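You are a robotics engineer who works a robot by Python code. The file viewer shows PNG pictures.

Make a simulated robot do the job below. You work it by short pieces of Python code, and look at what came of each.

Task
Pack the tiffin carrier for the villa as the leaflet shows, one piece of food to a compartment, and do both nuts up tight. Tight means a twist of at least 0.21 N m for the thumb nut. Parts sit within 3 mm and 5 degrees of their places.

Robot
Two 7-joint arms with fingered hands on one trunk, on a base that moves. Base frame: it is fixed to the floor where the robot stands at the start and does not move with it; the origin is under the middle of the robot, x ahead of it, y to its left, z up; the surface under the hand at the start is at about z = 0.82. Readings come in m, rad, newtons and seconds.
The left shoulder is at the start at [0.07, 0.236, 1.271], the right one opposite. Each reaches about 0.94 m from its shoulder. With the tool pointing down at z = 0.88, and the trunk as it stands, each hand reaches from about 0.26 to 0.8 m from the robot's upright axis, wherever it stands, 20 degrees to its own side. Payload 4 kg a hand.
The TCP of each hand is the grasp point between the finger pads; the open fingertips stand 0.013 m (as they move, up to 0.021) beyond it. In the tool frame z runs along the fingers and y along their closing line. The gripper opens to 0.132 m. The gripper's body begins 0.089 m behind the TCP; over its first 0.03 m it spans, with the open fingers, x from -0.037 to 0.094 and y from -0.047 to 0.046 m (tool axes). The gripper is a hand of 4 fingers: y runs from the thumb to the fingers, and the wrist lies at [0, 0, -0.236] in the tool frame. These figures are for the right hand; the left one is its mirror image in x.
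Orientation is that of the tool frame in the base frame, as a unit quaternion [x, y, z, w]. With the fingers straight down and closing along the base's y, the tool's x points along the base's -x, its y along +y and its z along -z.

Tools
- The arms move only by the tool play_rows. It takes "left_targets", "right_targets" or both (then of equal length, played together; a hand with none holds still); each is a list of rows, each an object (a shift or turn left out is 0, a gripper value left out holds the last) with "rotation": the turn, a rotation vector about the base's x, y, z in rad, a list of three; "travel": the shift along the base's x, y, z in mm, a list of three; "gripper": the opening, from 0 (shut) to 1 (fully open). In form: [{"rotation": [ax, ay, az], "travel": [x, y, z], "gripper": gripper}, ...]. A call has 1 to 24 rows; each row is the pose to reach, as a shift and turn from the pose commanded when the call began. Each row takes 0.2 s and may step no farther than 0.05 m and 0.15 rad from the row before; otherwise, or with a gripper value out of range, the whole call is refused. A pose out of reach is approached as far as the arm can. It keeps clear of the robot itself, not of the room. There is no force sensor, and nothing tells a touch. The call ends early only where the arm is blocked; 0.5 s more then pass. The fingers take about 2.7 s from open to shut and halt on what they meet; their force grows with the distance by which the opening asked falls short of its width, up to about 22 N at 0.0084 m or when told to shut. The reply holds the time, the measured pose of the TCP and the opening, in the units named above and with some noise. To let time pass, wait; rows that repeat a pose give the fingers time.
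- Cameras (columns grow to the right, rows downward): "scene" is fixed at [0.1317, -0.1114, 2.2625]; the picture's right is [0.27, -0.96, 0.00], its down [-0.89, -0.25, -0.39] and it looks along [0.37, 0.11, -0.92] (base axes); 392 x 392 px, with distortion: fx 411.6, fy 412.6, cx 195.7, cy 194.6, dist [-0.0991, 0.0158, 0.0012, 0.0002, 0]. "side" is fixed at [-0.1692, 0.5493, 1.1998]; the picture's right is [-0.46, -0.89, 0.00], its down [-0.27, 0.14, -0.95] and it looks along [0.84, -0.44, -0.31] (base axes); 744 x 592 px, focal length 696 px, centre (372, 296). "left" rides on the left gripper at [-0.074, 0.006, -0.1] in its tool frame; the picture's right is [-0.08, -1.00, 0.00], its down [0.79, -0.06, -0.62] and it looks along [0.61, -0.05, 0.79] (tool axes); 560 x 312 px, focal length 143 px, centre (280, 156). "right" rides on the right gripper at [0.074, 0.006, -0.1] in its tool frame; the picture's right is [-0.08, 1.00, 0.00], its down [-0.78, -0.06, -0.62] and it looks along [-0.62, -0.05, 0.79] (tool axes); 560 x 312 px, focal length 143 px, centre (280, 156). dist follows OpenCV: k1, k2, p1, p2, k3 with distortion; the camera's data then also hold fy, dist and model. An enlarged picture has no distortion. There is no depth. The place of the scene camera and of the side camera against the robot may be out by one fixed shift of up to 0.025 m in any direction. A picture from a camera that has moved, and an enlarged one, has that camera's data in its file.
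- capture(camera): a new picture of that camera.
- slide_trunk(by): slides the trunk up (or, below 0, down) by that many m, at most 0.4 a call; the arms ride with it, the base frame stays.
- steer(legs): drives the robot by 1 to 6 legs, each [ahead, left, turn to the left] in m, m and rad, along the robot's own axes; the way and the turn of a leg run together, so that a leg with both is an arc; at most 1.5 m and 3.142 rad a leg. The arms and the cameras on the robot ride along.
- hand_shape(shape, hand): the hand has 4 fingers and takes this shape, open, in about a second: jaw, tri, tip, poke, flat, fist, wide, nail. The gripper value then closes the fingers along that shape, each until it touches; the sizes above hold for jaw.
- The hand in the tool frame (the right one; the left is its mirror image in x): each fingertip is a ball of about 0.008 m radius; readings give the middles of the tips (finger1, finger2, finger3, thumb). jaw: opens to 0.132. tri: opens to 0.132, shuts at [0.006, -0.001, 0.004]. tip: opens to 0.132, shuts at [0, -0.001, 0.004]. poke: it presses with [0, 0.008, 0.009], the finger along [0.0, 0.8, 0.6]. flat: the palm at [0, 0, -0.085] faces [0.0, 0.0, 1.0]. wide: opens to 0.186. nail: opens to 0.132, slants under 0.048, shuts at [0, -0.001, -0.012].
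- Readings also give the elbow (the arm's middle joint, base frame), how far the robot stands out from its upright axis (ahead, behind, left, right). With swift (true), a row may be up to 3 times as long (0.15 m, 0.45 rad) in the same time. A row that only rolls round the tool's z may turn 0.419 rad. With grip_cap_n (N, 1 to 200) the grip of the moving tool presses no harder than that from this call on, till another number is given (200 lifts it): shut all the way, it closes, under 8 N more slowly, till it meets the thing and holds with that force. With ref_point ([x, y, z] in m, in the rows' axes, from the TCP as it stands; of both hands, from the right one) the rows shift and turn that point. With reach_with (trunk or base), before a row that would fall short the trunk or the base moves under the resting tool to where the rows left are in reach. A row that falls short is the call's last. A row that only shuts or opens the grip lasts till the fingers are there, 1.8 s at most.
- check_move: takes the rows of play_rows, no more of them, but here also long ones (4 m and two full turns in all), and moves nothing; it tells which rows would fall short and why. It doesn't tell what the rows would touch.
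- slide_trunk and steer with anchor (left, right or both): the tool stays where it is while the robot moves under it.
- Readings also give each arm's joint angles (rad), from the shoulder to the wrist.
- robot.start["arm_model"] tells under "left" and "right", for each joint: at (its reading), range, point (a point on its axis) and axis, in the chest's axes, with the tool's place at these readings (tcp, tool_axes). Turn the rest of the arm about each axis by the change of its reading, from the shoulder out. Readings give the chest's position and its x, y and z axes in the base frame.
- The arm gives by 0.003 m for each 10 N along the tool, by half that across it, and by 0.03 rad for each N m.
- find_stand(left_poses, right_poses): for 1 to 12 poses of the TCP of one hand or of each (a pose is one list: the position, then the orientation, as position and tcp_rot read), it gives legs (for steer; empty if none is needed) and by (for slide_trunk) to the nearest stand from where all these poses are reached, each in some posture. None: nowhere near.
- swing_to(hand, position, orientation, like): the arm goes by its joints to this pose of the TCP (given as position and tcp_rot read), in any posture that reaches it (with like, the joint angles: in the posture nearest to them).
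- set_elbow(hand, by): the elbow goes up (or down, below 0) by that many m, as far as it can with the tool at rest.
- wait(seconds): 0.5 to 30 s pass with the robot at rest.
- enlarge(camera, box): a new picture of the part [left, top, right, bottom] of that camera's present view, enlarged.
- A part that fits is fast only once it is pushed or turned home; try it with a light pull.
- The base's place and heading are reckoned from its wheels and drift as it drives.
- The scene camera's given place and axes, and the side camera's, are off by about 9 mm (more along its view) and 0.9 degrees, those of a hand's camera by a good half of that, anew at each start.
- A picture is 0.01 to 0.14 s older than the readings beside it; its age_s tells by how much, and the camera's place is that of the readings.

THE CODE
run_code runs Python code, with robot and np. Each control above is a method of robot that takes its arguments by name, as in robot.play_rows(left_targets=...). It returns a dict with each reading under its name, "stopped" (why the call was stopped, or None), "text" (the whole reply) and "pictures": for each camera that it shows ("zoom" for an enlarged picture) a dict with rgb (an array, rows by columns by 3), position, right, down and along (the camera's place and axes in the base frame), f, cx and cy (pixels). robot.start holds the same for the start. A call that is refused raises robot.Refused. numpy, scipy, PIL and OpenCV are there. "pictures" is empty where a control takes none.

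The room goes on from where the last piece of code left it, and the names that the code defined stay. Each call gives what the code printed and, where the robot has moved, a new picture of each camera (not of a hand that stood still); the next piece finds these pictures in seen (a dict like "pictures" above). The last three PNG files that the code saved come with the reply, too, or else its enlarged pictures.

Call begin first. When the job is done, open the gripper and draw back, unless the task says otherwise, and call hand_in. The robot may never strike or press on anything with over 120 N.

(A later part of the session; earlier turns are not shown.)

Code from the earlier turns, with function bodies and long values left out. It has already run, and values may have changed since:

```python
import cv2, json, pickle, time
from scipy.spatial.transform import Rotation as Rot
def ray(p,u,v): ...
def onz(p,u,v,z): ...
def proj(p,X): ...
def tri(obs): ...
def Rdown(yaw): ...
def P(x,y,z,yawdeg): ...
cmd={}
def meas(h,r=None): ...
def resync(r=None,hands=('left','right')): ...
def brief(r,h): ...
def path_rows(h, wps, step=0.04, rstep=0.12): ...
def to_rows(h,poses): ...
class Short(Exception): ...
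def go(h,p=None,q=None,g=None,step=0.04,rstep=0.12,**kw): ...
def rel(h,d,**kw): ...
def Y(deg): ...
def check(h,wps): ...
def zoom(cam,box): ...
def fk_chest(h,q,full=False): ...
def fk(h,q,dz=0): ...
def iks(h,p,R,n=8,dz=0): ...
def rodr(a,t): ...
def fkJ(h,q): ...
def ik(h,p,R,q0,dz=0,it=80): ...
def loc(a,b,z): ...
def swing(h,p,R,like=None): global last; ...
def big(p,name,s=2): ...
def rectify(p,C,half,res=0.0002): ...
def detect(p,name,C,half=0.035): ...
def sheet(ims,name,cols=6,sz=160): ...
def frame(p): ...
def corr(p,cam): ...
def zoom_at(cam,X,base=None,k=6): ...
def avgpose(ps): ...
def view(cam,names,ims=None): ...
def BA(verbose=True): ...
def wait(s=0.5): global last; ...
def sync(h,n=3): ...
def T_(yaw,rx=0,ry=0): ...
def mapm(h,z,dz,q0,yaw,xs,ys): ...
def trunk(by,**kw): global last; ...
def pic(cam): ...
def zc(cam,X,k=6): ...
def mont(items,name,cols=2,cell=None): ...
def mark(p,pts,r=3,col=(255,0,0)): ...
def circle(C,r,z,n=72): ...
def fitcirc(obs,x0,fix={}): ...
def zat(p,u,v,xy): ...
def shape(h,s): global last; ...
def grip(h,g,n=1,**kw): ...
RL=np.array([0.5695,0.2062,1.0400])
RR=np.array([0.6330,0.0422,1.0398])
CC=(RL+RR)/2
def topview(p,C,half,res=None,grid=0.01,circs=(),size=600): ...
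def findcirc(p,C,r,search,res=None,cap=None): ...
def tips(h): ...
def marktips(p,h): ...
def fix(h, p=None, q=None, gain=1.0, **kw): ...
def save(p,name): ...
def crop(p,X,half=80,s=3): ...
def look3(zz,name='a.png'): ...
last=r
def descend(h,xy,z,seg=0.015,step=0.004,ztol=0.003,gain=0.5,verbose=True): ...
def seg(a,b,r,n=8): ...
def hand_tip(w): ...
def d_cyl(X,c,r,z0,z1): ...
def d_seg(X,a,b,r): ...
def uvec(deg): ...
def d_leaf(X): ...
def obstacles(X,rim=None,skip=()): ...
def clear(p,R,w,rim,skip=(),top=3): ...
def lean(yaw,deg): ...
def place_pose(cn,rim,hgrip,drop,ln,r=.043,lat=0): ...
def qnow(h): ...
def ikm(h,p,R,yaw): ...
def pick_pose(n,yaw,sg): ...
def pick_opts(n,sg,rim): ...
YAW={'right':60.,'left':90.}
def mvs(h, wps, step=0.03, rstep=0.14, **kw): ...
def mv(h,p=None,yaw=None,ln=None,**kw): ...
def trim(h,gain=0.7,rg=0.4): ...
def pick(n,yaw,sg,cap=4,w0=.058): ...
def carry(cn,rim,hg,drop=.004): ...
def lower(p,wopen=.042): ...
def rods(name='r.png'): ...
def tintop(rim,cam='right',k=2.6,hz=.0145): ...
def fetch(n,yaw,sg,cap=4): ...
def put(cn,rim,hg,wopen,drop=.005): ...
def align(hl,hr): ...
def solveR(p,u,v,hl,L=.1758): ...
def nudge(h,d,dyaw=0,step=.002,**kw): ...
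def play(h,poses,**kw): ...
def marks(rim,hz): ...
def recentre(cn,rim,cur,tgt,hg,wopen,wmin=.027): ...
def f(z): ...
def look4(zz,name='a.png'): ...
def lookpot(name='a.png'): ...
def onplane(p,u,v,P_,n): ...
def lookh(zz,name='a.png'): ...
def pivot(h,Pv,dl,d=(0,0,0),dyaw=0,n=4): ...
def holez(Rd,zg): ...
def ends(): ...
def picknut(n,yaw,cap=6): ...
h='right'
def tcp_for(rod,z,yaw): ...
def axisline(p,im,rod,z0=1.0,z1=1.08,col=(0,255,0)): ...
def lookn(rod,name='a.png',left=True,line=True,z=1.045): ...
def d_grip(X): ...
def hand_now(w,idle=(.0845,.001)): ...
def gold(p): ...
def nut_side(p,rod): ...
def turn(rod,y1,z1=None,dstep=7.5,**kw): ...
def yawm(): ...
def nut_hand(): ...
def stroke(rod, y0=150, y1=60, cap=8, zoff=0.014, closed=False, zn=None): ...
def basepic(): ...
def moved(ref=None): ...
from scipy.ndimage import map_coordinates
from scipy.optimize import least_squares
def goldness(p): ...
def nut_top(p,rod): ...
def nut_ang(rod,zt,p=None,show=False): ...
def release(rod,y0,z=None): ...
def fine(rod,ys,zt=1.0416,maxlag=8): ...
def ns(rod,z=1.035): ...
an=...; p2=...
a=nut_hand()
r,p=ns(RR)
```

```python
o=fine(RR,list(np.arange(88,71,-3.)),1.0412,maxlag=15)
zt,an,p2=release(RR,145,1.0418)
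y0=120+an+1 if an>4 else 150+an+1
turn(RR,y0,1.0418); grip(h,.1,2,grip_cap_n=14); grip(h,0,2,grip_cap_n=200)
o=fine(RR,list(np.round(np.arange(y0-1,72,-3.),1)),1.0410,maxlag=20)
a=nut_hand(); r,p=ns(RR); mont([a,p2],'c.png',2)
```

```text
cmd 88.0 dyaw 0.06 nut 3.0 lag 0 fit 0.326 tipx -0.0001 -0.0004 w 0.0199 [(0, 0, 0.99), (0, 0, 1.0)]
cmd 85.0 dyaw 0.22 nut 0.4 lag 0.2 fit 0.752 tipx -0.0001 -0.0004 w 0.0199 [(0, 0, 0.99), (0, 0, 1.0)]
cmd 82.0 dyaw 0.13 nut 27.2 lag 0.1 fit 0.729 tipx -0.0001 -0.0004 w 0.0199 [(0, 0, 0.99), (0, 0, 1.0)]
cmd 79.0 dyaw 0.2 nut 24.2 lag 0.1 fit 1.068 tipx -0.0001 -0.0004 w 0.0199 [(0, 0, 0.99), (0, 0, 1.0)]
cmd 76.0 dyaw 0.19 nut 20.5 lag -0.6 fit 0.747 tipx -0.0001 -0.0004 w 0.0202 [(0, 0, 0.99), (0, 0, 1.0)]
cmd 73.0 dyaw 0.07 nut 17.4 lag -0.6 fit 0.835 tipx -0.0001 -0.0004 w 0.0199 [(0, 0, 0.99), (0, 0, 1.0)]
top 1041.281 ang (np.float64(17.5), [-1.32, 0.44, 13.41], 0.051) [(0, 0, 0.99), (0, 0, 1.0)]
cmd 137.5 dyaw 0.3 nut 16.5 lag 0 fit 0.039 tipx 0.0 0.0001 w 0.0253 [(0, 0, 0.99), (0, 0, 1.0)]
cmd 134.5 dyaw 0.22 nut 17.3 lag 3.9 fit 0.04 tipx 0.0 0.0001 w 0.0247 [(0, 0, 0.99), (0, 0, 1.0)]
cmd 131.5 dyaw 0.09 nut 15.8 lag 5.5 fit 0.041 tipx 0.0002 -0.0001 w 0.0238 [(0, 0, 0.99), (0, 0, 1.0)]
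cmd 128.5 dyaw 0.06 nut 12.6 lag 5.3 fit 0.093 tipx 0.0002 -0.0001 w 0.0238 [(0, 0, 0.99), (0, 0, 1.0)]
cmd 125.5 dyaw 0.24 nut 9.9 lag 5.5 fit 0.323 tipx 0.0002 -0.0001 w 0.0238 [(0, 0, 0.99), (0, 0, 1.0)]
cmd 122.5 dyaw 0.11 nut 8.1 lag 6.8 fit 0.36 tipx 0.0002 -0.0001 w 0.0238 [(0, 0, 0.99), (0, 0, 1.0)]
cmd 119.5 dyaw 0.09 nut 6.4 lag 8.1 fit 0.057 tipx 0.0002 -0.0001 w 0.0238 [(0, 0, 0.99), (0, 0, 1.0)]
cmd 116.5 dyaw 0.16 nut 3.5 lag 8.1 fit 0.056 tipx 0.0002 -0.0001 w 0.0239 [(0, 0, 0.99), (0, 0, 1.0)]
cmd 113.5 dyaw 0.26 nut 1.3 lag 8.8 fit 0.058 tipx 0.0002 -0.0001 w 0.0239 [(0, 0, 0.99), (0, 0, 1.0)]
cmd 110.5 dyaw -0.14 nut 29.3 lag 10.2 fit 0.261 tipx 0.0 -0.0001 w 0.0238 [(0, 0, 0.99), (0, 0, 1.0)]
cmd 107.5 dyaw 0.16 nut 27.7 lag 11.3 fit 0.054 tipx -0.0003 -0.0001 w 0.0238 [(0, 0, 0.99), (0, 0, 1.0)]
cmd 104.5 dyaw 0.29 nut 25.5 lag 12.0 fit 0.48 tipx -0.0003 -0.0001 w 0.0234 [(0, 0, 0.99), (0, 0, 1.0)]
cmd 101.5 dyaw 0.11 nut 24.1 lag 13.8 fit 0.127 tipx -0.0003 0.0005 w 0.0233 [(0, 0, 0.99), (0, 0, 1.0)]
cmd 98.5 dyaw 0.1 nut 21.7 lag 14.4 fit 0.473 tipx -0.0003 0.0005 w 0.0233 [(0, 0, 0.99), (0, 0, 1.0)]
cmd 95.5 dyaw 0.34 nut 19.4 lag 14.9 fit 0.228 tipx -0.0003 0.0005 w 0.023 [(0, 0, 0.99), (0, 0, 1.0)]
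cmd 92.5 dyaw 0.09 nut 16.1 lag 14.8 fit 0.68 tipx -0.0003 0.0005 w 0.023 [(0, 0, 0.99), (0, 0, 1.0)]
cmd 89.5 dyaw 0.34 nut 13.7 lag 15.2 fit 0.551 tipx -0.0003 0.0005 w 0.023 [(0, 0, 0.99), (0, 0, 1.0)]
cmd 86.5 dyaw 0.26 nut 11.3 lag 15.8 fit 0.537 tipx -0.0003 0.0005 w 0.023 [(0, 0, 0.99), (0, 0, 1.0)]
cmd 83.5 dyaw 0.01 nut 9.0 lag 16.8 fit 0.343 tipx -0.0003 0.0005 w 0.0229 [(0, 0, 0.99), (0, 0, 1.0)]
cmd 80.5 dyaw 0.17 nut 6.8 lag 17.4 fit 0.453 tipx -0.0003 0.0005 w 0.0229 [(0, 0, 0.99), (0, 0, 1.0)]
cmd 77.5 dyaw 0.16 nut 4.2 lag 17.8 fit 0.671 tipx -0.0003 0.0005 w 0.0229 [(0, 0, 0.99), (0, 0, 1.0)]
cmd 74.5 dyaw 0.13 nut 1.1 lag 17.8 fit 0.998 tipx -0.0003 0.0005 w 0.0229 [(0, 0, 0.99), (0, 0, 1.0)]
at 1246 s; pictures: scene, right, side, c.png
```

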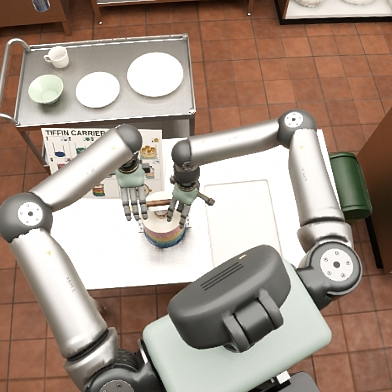

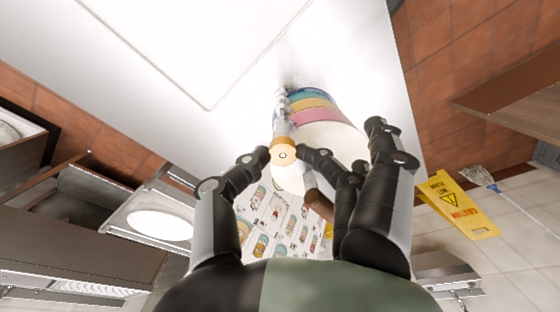

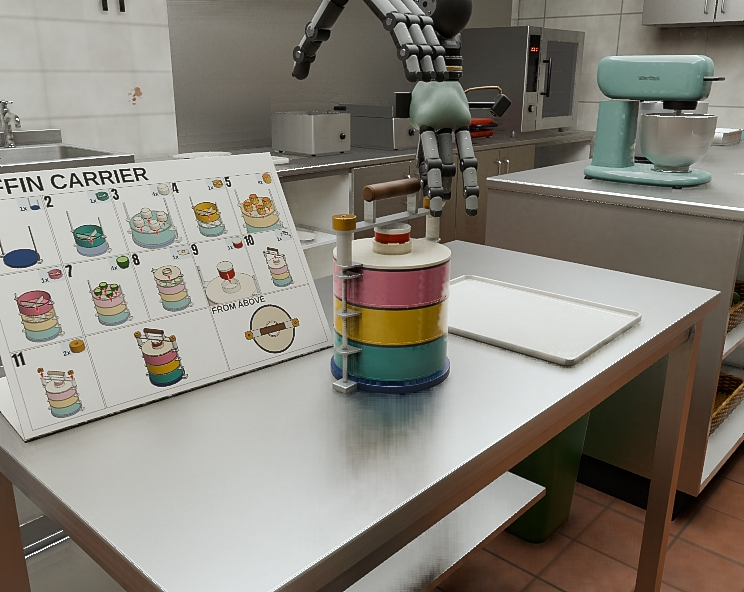

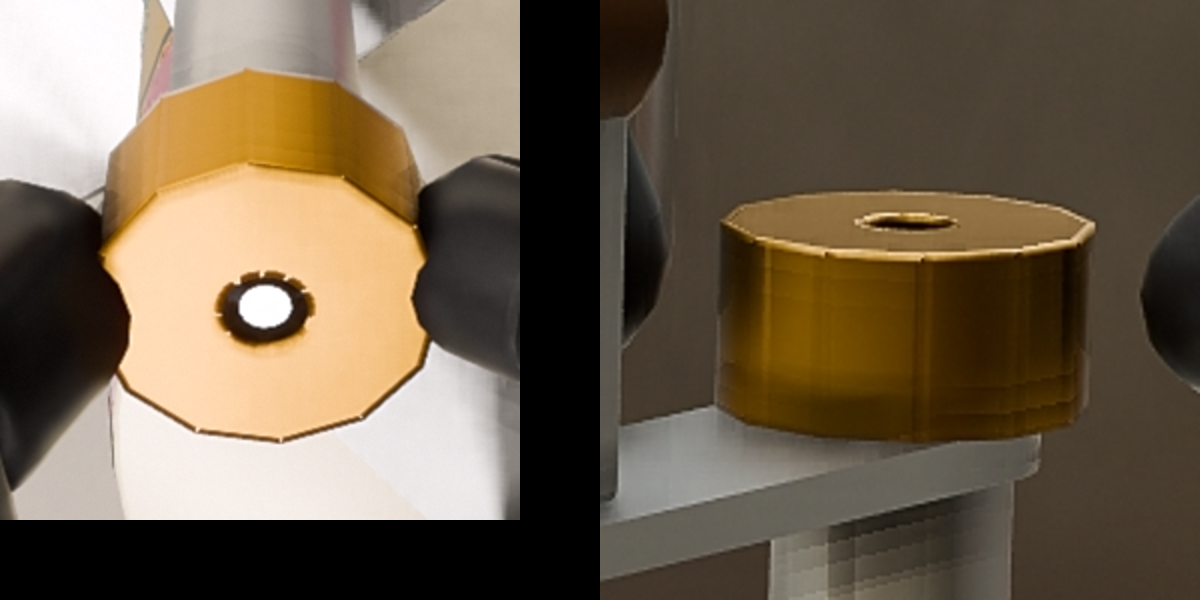

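```python
def cap_r(): return robot.capture(camera='right')['pictures']['right']
def rot_between(p1,p2):
    # rotation + small shift of the hand between two hand-camera pictures, from far scenery; returns world rotvec (deg)
    g=lambda p: cv2.resize(cv2.cvtColor(np.asarray(p['rgb']).astype('uint8'),cv2.COLOR_RGB2GRAY),None,fx=2,fy=2,interpolation=cv2.INTER_CUBIC)
    A,B=g(p1),g(p2); M=np.full(A.shape,255,'uint8'); M[200:,360:900]=0; M[480:,280:920]=0; M[140:,480:740]=0
    P=cv2.goodFeaturesToTrack(A,400,.01,8,mask=M); Q,st,er=cv2.calcOpticalFlowPyrLK(A,B,P,None,winSize=(25,25),maxLevel=2,criteria=(3,50,.001))
    k=st.ravel()==1; P=(P[k,0]+.5)/2; Q=(Q[k,0]+.5)/2
    Bx=np.array([p1['right'],p1['down'],p1['along']],float)
    def dirs(U):
        d=np.c_[(U[:,0]-p1['cx'])/p1['f'],(U[:,1]-p1['cy'])/p1['f'],np.ones(len(U))]@Bx; return d/np.linalg.norm(d,axis=1)[:,None]
    a,b=dirs(P),dirs(Q)
    s=least_squares(lambda x:(Rot.from_rotvec(x).apply(b)-a).ravel(),[0,0,0],loss='cauchy',f_scale=.0007)
    return np.round(np.degrees(s.x),3),len(P),round(float(np.median(np.abs(s.fun))*143),3)
turn(RR,71); p1=cap_r(); j1=last['right_joint angles']; y1=yawm()
wait(1.0); p2=cap_r(); j2=last['right_joint angles']
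grip(h,.035/.132,1); p3=cap_r(); j3=last['right_joint angles']; y3=yawm()
wait(.5); p4=cap_r()
print(rot_between(p1,p2),rot_between(p1,p3),rot_between(p1,p4)); print(j1,j2,j3,y1,y3)
zt,an,p2=release(RR,145,1.0418); mont([p2],'c.png',1)
```

```text
(array([-0.006,  0.033, -1.564]), 295, 0.096) (array([ 0.038, -0.043, -1.853]), 305, 0.071) (array([ 0.035, -0.03 , -1.837]), 307, 0.074)
[1.559, 0.471, -1.88, 1.737, -1.26, -0.065, 0.745] [1.559, 0.471, -1.88, 1.737, -1.26, -0.065, 0.745] [1.559, 0.471, -1.878, 1.737, -1.262, -0.066, 0.75] 71.19522604712844 70.87560292335874
top 1041.196 ang (np.float64(28.5), [-1.64, 1.65, 13.48], 0.036) [(0, 0, 0.99), (0, 0, 1.0)]
at 1252 s; pictures: scene, right, side, c.png
```

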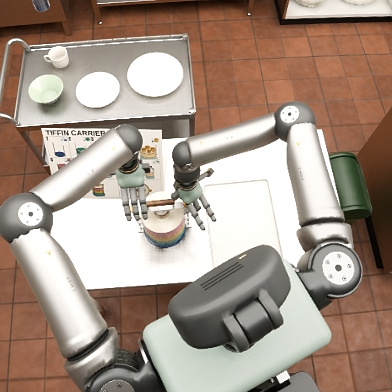

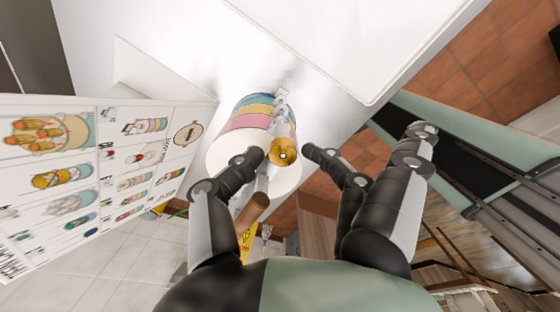

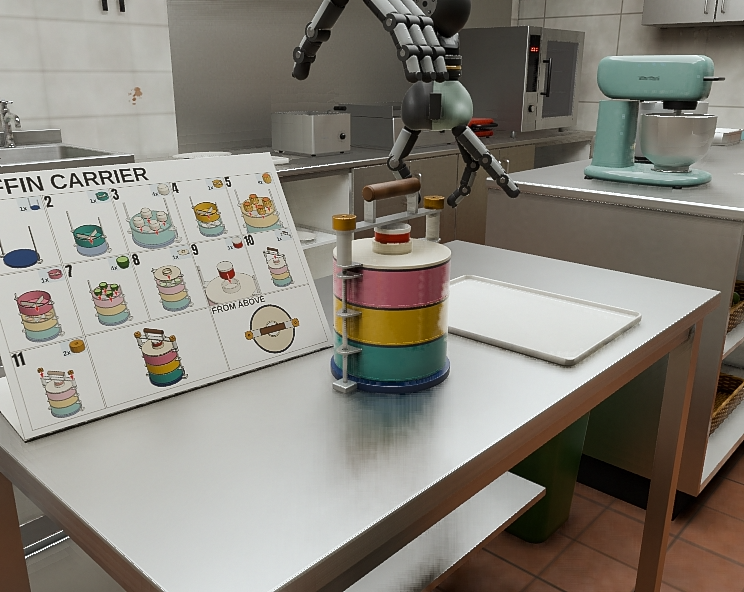

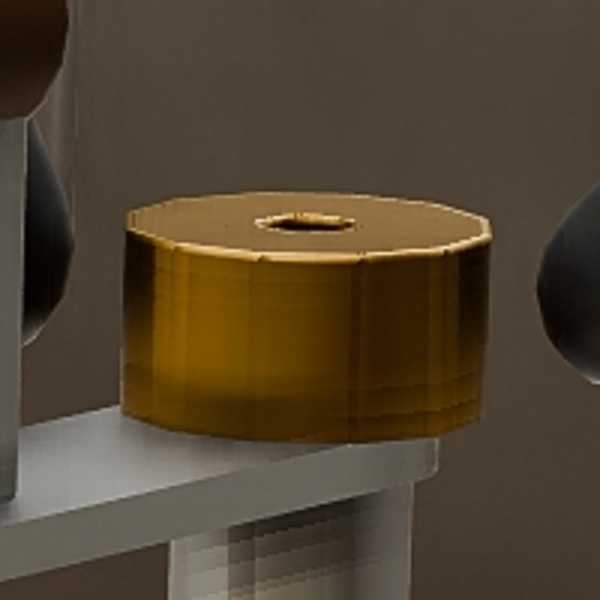

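```python
def settle_ang(rod,zt=1.041):
    return nut_ang(rod,zt)[0]
def tighten(rod,y0,dy,z=1.040,opn=.036,dstep=5,nclose=5,back=None):
    turn(rod,y0,z); wait(.5); a0=settle_ang(rod)
    grip(h,0,nclose,grip_cap_n=200); wait(1.0); ft=last['right_fingertips']; w=last['right_grip_width']
    tot=0; ap=a0; y=y0; n=int(np.ceil(dy/10)); tr=[]
    for i in range(n):
        y-=dy/n; turn(rod,y,dstep=dstep); wait(.5); a=settle_ang(rod); d=(ap-a+10)%30-10; tot+=d; ap=a; tr.append((round(float(d),1),round(float(yawm()-y),2)))
        m_=moved()
        if max(abs(m_[0][0]),abs(m_[1][0]),abs(m_[0][1]),abs(m_[1][1]))>4: print('carrier moved',m_); break
    p1=cap_r(); j1=last['right_joint angles'][6]; pic=nut_hand()
    grip(h,opn/.132,1); wait(.5); p2=cap_r(); j2=last['right_joint angles'][6]; a1=settle_ang(rod)
    rb=rot_between(p1,p2); tq=-np.radians(rb[0][2])/.03
    print('w',w,'tips',ft,'\nsteps',tr,'\nnut turned',round(float(tot+(ap-a1+15)%30-15),1),'of',dy,'spring-back',rb,'j7',round(j2-j1,3),'=> %.3f Nm'%tq,'angle',a1,m_)
    return a1,tq,pic
an,tq,pic=tighten(RR,149,40)
r,p=ns(RR); print(r); mont([pic,p],'c.png',2)
```

```text
w 0.0227 tips [[0.0227, 0.0772, 0.0038], [0.0006, 0.0177, 0.0052], [-0.023, 0.0777, 0.0025], [0.0005, -0.0207, 0.003]] 
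steps [(7.7, 0.04), (8.5, 0.07), (9.4, 0.33), (10.2, 0.12)] 
nut turned 35.9 of 40 spring-back (array([ 0.037, -0.059, -0.405]), 322, 0.144) j7 0.007 => 0.236 Nm angle 22.4 [(-1, 0, 0.97), (-1, -2, 0.99)]
{'z': 1026.96, 'x': 0.13, 'w': 26.6, 'top': 1041.114}
at 1265 s; pictures: scene, right, side, c.png
```

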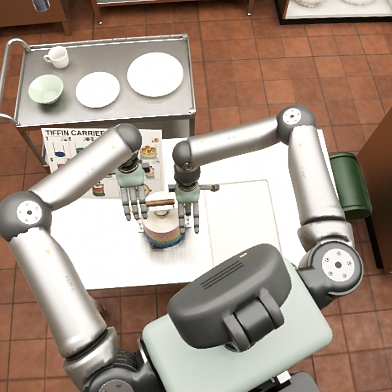

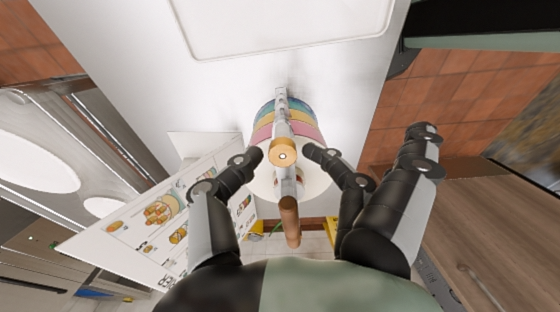

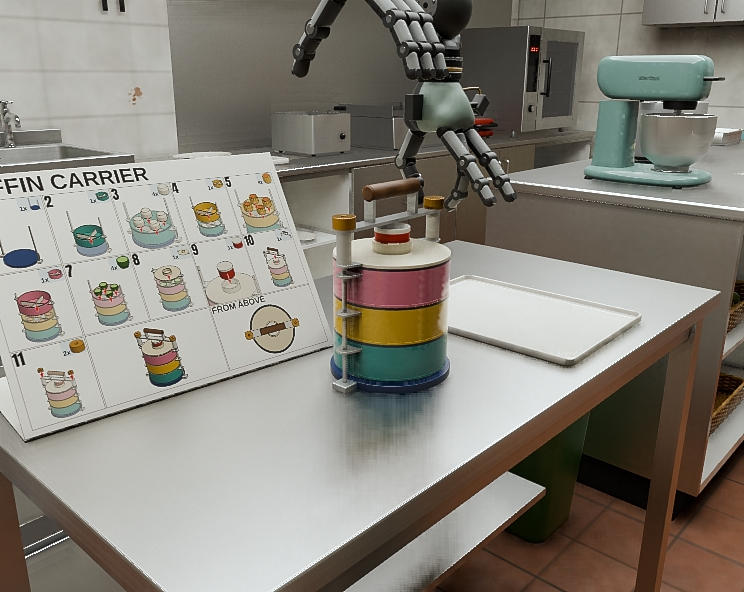

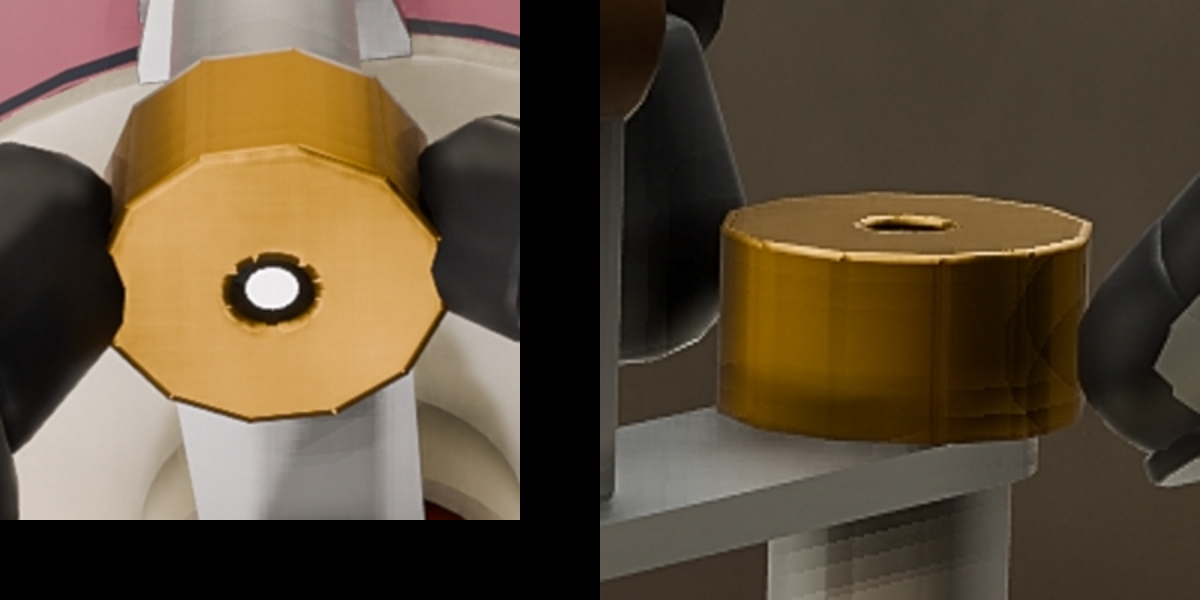

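```python
an,tq,pic=tighten(RR,120+an+1,40)
r,p=ns(RR); print(r); mont([pic,p],'c.png',2)
```

```text
w 0.0229 tips [[0.023, 0.0785, 0.0044], [0.0007, 0.0186, 0.0057], [-0.0235, 0.0772, 0.0044], [-0.0006, -0.0196, 0.0031]] 
steps [(0.5, 0.19), (0.0, 0.14), (6.7, 0.27), (9.3, 0.41)] 
nut turned 16.3 of 40 spring-back (array([ 0.08 , -0.067, -0.416]), 324, 0.087) j7 0.007 => 0.242 Nm angle 6.8 [(-1, 0, 0.98), (-1, 0, 1.0)]
{'z': 1026.93, 'x': -0.32, 'w': 25.3, 'top': 1041.057}
at 1277 s; pictures: scene, right, side, c.png
```

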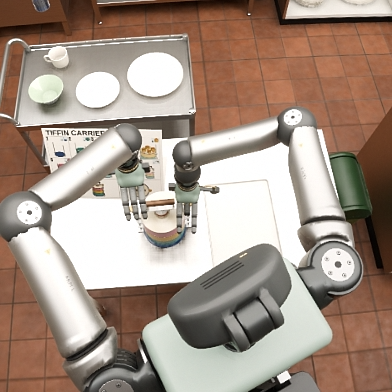

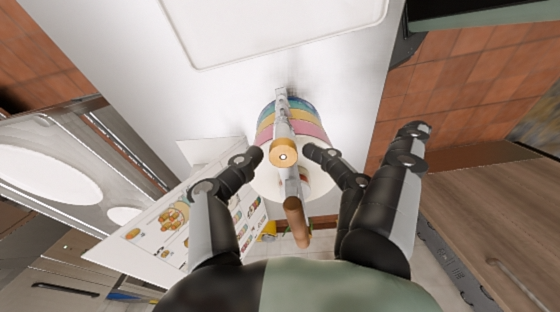

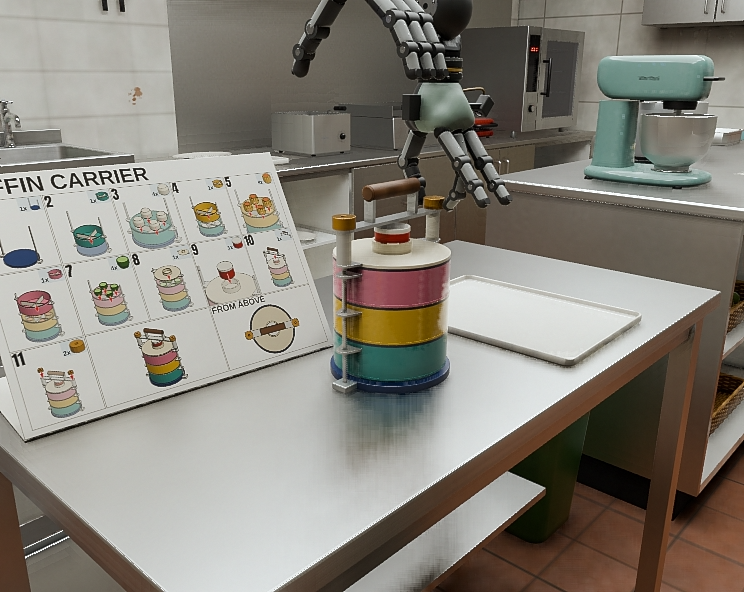

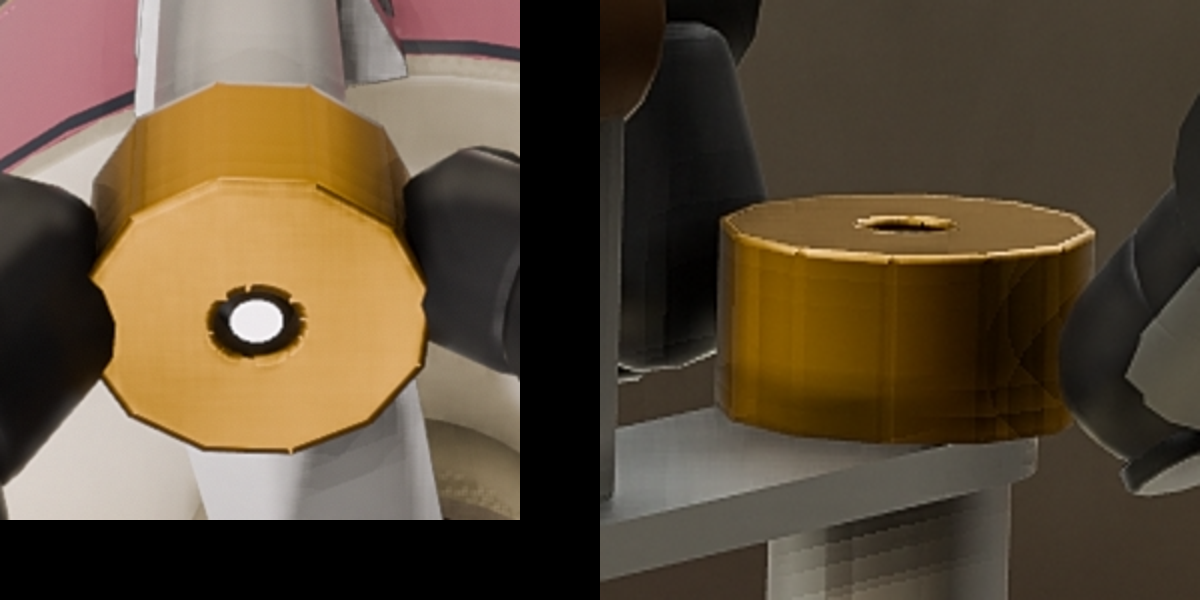

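```python
for k in range(2):
    y0=120+an+1 if an>4 else 150+an+1
    y0=y0+30 if y0<126 else y0
    an,tq,pic=tighten(RR,y0,60)
r,p=ns(RR); print(r); mont([pic,p],'c.png',2)
```

```text
carrier moved [(-5, -2, 0.97), (-3, -1, 0.99)]
w 0.0232 tips [[0.0228, 0.0794, 0.0039], [-0.0001, 0.0193, 0.0049], [-0.0225, 0.0779, 0.0035], [0.0001, -0.019, 0.0029]] 
steps [(0.4, 0.61), (1.1, 0.18), (4.3, 0.23), (5.0, 0.42)] 
nut turned 10.6 of 60 spring-back (array([ 0.078,  0.041, -0.506]), 268, 0.43) j7 0.01 => 0.294 Nm angle 27.2 [(-5, -2, 0.97), (-3, -1, 0.99)]
carrier moved [(-6, -2, 0.98), (-3, -1, 1.0)]
w 0.0227 tips [[0.0232, 0.0868, 0.0001], [0.0001, 0.018, 0.0038], [-0.0228, 0.0799, 0.0032], [0.0001, -0.0191, 0.0031]] 
steps [(-0.2, 0.33)] 
nut turned -0.3 of 60 spring-back (array([ 0.134,  0.052, -0.321]), 392, 0.052) j7 0.007 => 0.187 Nm angle 27.3 [(-6, -2, 0.98), (-3, -1, 1.0)]
{'z': 1026.89, 'x': 0.39, 'w': 26.6, 'top': 1041.006}
at 1301 s; pictures: scene, right, side, c.png
```

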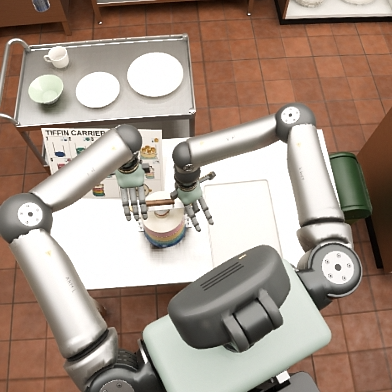

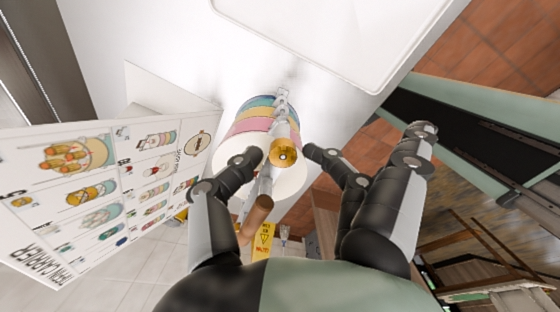

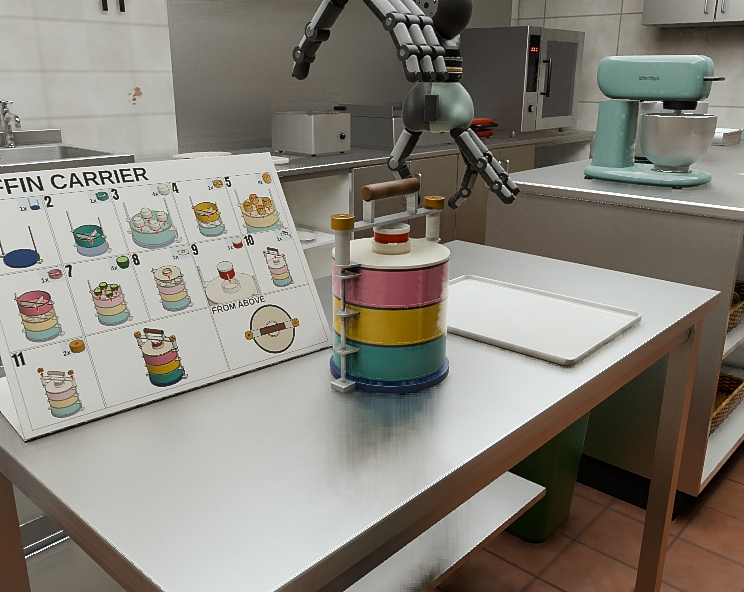

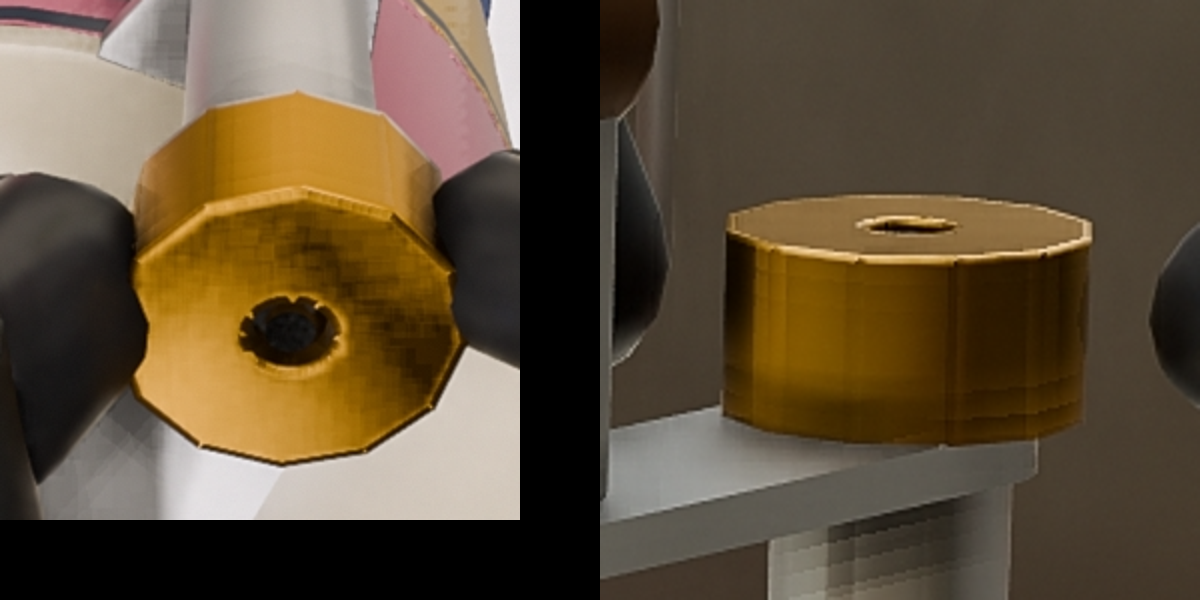

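```python
mv(h,cmd[h][0]+[0,0,.02],step=.005,verbose=False); mv(h,np.r_[RR[:2]+.03*uvec(291)[:2],1.115],111,0,step=.02,verbose=False)
shape(h,'tri'); print(last['right_grip_width'],last['right_fingertips'])
for w in (.05,.04,.033,.027,.02):
    grip(h,w/.132,2); wait(.5); print(w,last['right_grip_width'],last['right_fingertips'])
    if w==.027:
        p=meas(h)[0]; a=crop(zc('side',p-[0,0,-.02],4),p-[0,0,-.02],250,1); b=zc('right',p,3)
mont([a,b],'c.png',2)
```

```text
0.1316 [[0.0233, 0.0755, 0.0057], [0.0003, 0.0714, 0.0061], [-0.0233, 0.0983, -0.008], [-0.0008, -0.0721, 0.0054]]
0.05 0.0508 [[0.0219, 0.0334, 0.0057], [-0.0003, 0.033, 0.0051], [-0.0225, 0.1011, -0.0107], [0.0001, -0.0355, 0.0024]]
0.04 0.0391 [[0.0227, 0.0288, 0.0048], [0.0, 0.0281, 0.0051], [-0.0227, 0.1037, -0.0123], [0.0006, -0.0287, 0.0042]]
0.033 0.0326 [[0.0232, 0.0255, 0.0048], [0.0004, 0.0242, 0.0058], [-0.0227, 0.1001, -0.0101], [0.0002, -0.0257, 0.0041]]
0.027 0.0274 [[0.0238, 0.0209, 0.0046], [0.0001, 0.0208, 0.0051], [-0.0234, 0.1026, -0.012], [-0.0002, -0.0234, 0.0037]]
0.02 0.0196 [[0.022, 0.0182, 0.0053], [0.0, 0.0184, 0.004], [-0.0234, 0.098, -0.0081], [-0.0002, -0.0192, 0.0031]]
at 1313 s; pictures: scene, right, side, c.png
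```

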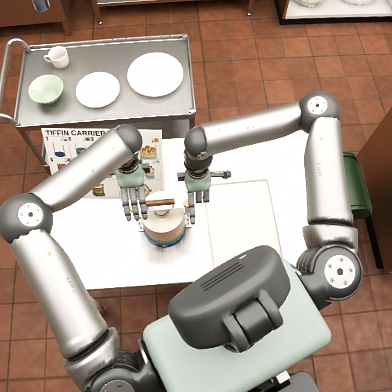

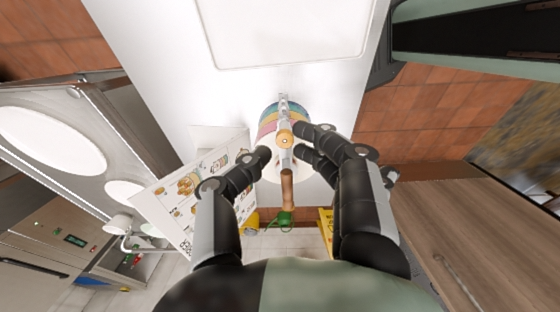

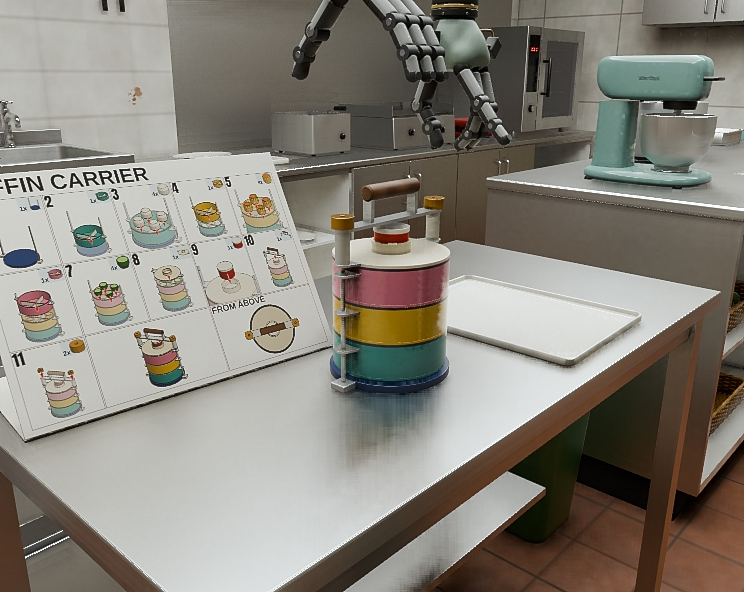

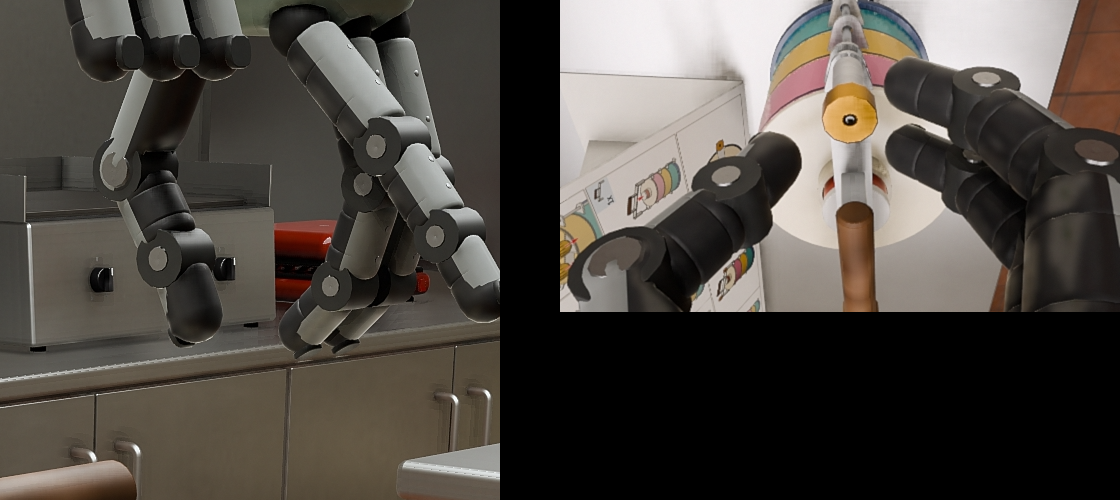

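```python
def nut_fit(cam,rod,zt,half=62):
    X=np.r_[rod[:2],zt]; p=zc(cam,X); G=goldness(p)
    d=X[:2]-np.array(p['position'])[:2]; a0=np.arctan2(d[1],d[0])
    th=a0+np.radians(np.arange(-half,half+.1,1)); rs=np.arange(.008,.0185,.00002); P=[]
    for t in th:
        pts=X+np.c_[rs*np.cos(t),rs*np.sin(t),0*rs]; uv=proj(p,pts); g=map_coordinates(G,[uv[:,1]-.5,uv[:,0]-.5],order=1,mode='nearest')
        thr=.5*(np.median(g[:60])+np.median(g[-40:])); k=np.nonzero(g>thr)[0]
        if len(k): P.append(pts[k.max(),:2])
    P=(np.array(P)-X[:2])*1000
    def f(x):
        q=P-x[:2]; a=np.degrees(np.arctan2(q[:,1],q[:,0])); return np.hypot(*q.T)*np.cos(np.radians((a-x[2]+15)%30-15))-13.38
    best=min((least_squares(f,[0,0,a],loss='cauchy',f_scale=.05) for a in (0,7.5,15,22.5)),key=lambda s:s.cost)
    return float(round(best.x[2]%30,1)),np.round(best.x[:2],2).tolist(),round(float(np.median(np.abs(best.fun))),3),p
rl,pL=ns(RL); rr,pR=ns(RR); print(rl,rr)
fl=nut_fit('left',RL,1.0409,85); fr=nut_fit('right',RR,1.0408,85); print(fl[:3],fr[:3])
mont([topview(fl[3],np.r_[RL[:2],1.0409],.02,circs=[(RL,.0137)],size=450),topview(fr[3],np.r_[RR[:2],1.0408],.02,circs=[(RR,.0137)],size=450),pL,pR],'c.png',4)
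```

```text
{'z': 1027.45, 'x': -1.84, 'w': 26.0, 'top': 1041.28} {'z': 1026.93, 'x': 0.42, 'w': 26.5, 'top': 1041.021}
(14.8, [2.75, 1.11], 0.034) (27.3, [-1.38, 1.45], 0.033)
at 1313 s; pictures: none, as the robot has not moved
```

View /tmp/c.png

```text
The path /tmp/c.png does not exist. Please provide a valid path.
```

```python
mont([topview(fl[3],np.r_[RL[:2],1.0409],.02,circs=[(RL,.0137)],size=600),topview(fr[3],np.r_[RR[:2],1.0408],.02,circs=[(RR,.0137)],size=600),pL,pR],'d.png',2)
```

```text
at 1313 s; pictures: d.png
```

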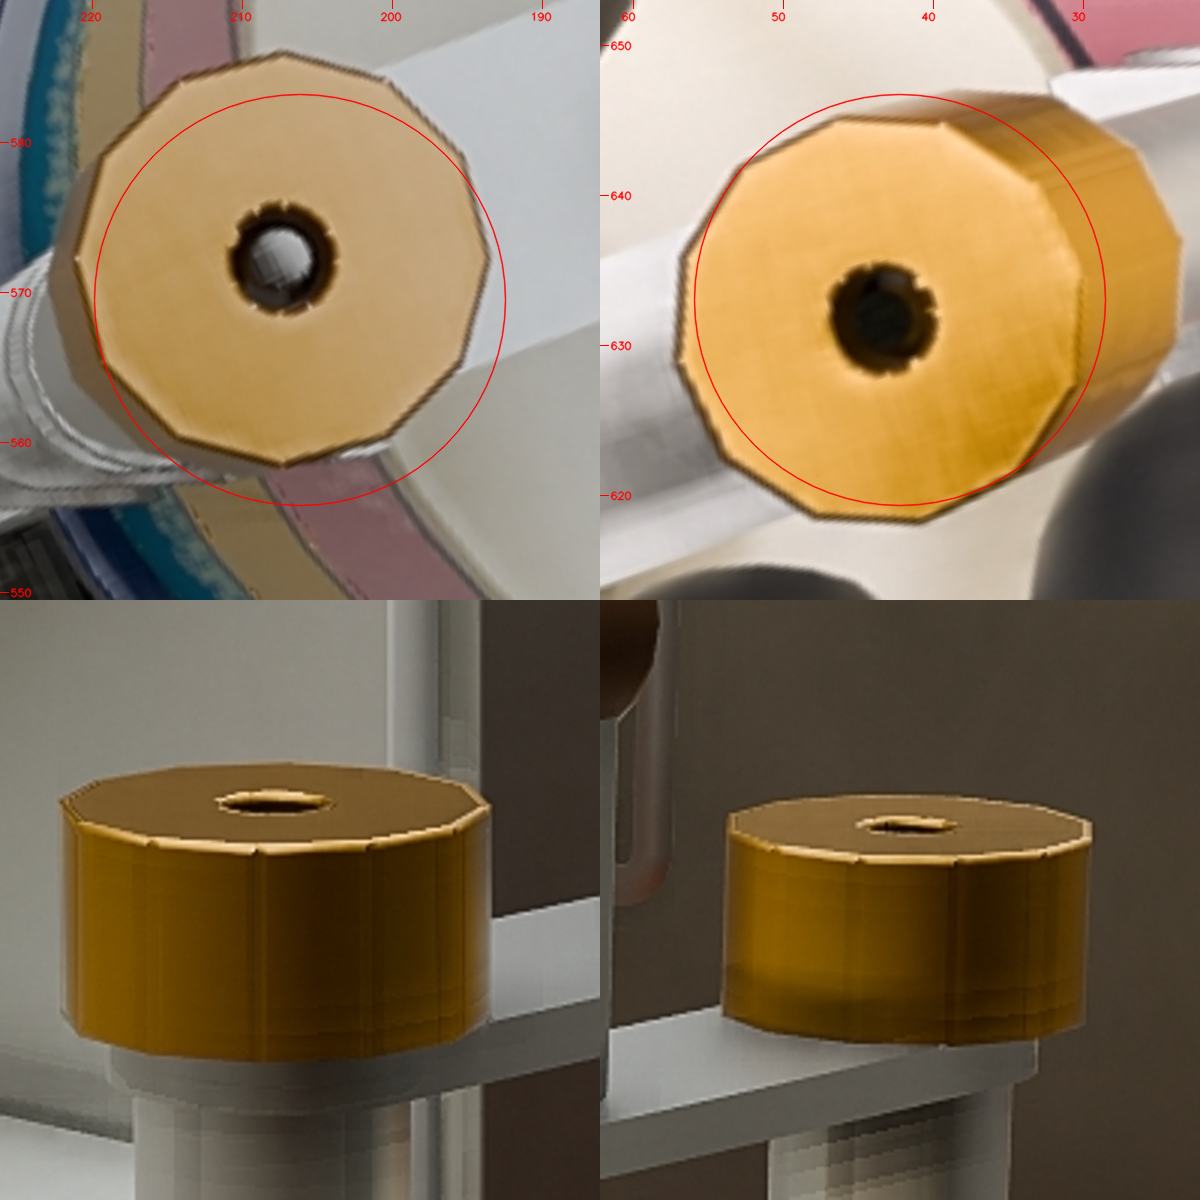

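```python
RL0=RL.copy(); RL=RL0+np.array([.0028,.0009,0])
ROD={'left':RL.copy(),'right':RR+np.array([-.0002,-.0002,0])}
NOh={'right':np.array([.007,-.0013,0]),'left':np.array([-.007,-.0013,0])}
def tcph(hh,z,yaw): return np.r_[ROD[hh][:2],z]-Y(yaw).apply(NOh[hh])
def turnh(hh,y1,z1=None,dstep=5,**kw):
    y0=YAW[hh]; z0=cmd[hh][0][2]; z1=z0 if z1 is None else z1
    n=max(1,int(np.ceil(abs(y1-y0)/dstep)),int(np.ceil(abs(z1-z0)/.005)))
    poses=[(tcph(hh,z0+(z1-z0)*i/n,y0+(y1-y0)*i/n),Y(y0+(y1-y0)*i/n),None) for i in range(1,n+1)]
    kw.setdefault('verbose',False); r=play(hh,poses,**kw); YAW[hh]=y1; return r
def yawh(hh):
    x=meas(hh)[1].apply([0,1,0]); return (np.degrees(np.arctan2(x[1],x[0]))-90)%360
def nut_handh(hh):
    X=np.r_[ROD[hh][:2],1.038]; return crop(zc(hh,X,5),X,150,2)
for y in (140,110,80): print(ikm('left',tcph('left',1.041,y),Y(y),y))
shape('left','tri'); grip('left',.040/.132,2,grip_cap_n=8); grip('right',.040/.132,1)
mv('left',tcph('left',1.12,111),111,0,step=.02); mv('left',tcph('left',1.062,111),step=.012)
mv('right',tcph('right',1.10,111),111,0,step=.02); mv('right',tcph('right',1.062,111),step=.012); wait(.5)
print(last['left_fingertips'],last['right_fingertips'])
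print(nut_fit('left',RL,1.0409,50)[:3],nut_fit('right',RR,1.0408,50)[:3])
mont([nut_handh('left'),nut_handh('right'),zc('side',np.r_[CC[:2],1.07],3)],'e.png',3)
```

```text
(np.float64(0.4), array([ 1.6905,  0.1148, -2.1219,  1.3598, -1.0649,  0.2237, -0.1622]))
(np.float64(0.4), array([ 1.6931,  0.1225, -2.1211,  1.3791, -1.0636,  0.2164, -0.6766]))
(np.float64(0.4), array([ 1.6954,  0.1328, -2.1211,  1.3963, -1.0623,  0.2099, -1.1955]))
t=1319.3 left p=[0.5726 0.1993 1.1185] rpy=[  0.03   0.16 111.35] w=0.0413 q=[ 1.871  0.154 -2.107  1.499 -1.1    0.328 -0.588] stop=None err mm [-1.  -0.8 -1.5]
t=1320.7 left p=[0.5726 0.2013 1.0608] rpy=[  0.03   0.16 111.35] w=0.0413 q=[ 1.756  0.126 -2.159  1.438 -1.028  0.251 -0.604] stop=None err mm [-1.   1.2 -1.2]
t=1321.6 right p=[0.6313 0.0498 1.099 ] rpy=[ -0.09  -0.06 110.94] w=0.0397 q=[ 1.77   0.44  -1.99   1.81  -1.201  0.091  0.147] stop=None err mm [ 2.2  1.7 -1. ]
t=1322.8 right p=[0.6294 0.0489 1.0612] rpy=[ -0.09  -0.06 110.94] w=0.0397 q=[ 1.698  0.426 -2.019  1.77  -1.155  0.031  0.122] stop=None err mm [ 0.3  0.8 -0.8]
[[-0.0224, 0.0279, 0.006], [0.0003, 0.0283, 0.0048], [0.0229, 0.0999, -0.0105], [-0.0007, -0.0304, 0.0038]] [[0.0224, 0.0282, 0.0045], [-0.0003, 0.0284, 0.0049], [-0.0234, 0.098, -0.0081], [0.0006, -0.029, 0.0025]]
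(15.0, [-0.76, 0.92], 0.018) (26.6, [-0.71, 0.82], 0.04)
at 1323 s; pictures: scene, right, left, side
```

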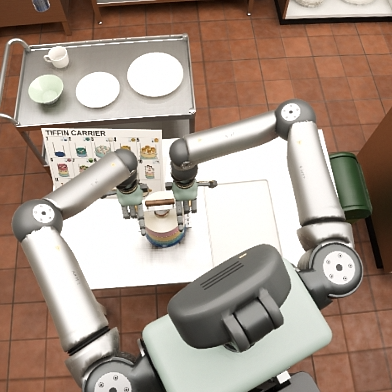

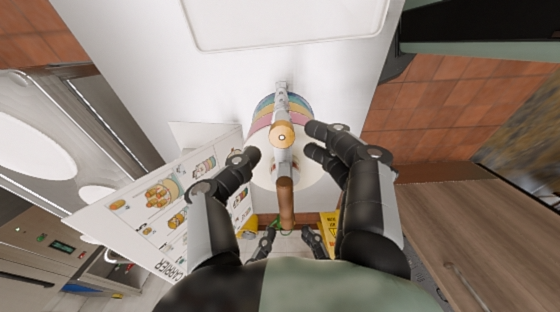

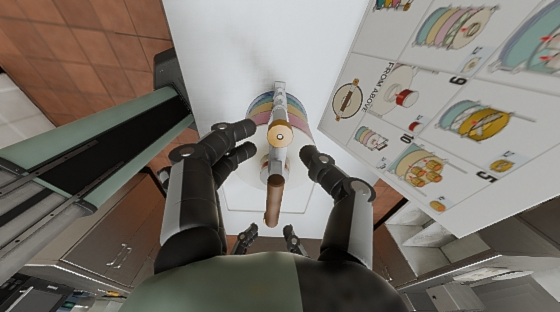

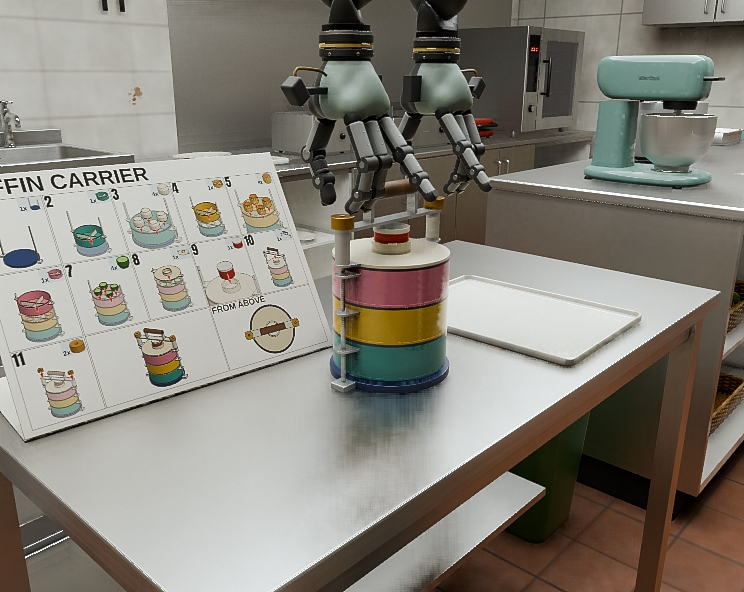

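```python
turnh('left',111,1.0415); turnh('right',111,1.041); wait(.5)
print(brief(last,'left')); print(brief(last,'right'))
print(nut_fit('left',RL,1.0409,45)[:3],nut_fit('right',RR,1.0408,45)[:3])
A=[nut_handh('left'),nut_handh('right'),ns(RL)[1]]
```

```text
t=1326.6 left p=[0.5717 0.2006 1.0409] rpy=[  0.03   0.16 111.35] w=0.0413 q=[ 1.717  0.115 -2.173  1.412 -1.007  0.229 -0.613] stop=None
t=1326.6 right p=[0.6318 0.049  1.0399] rpy=[ -0.12  -0.22 110.94] w=0.0397 q=[ 1.658  0.417 -2.035  1.74  -1.129  0.002  0.103] stop=None
(14.8, [-0.55, 0.21], 0.02) (26.7, [-0.12, 0.4], 0.026)
at 1327 s; pictures: scene, right, left, side, 3008_zoom.png, 3010_zoom.png, 3012_zoom.png
```

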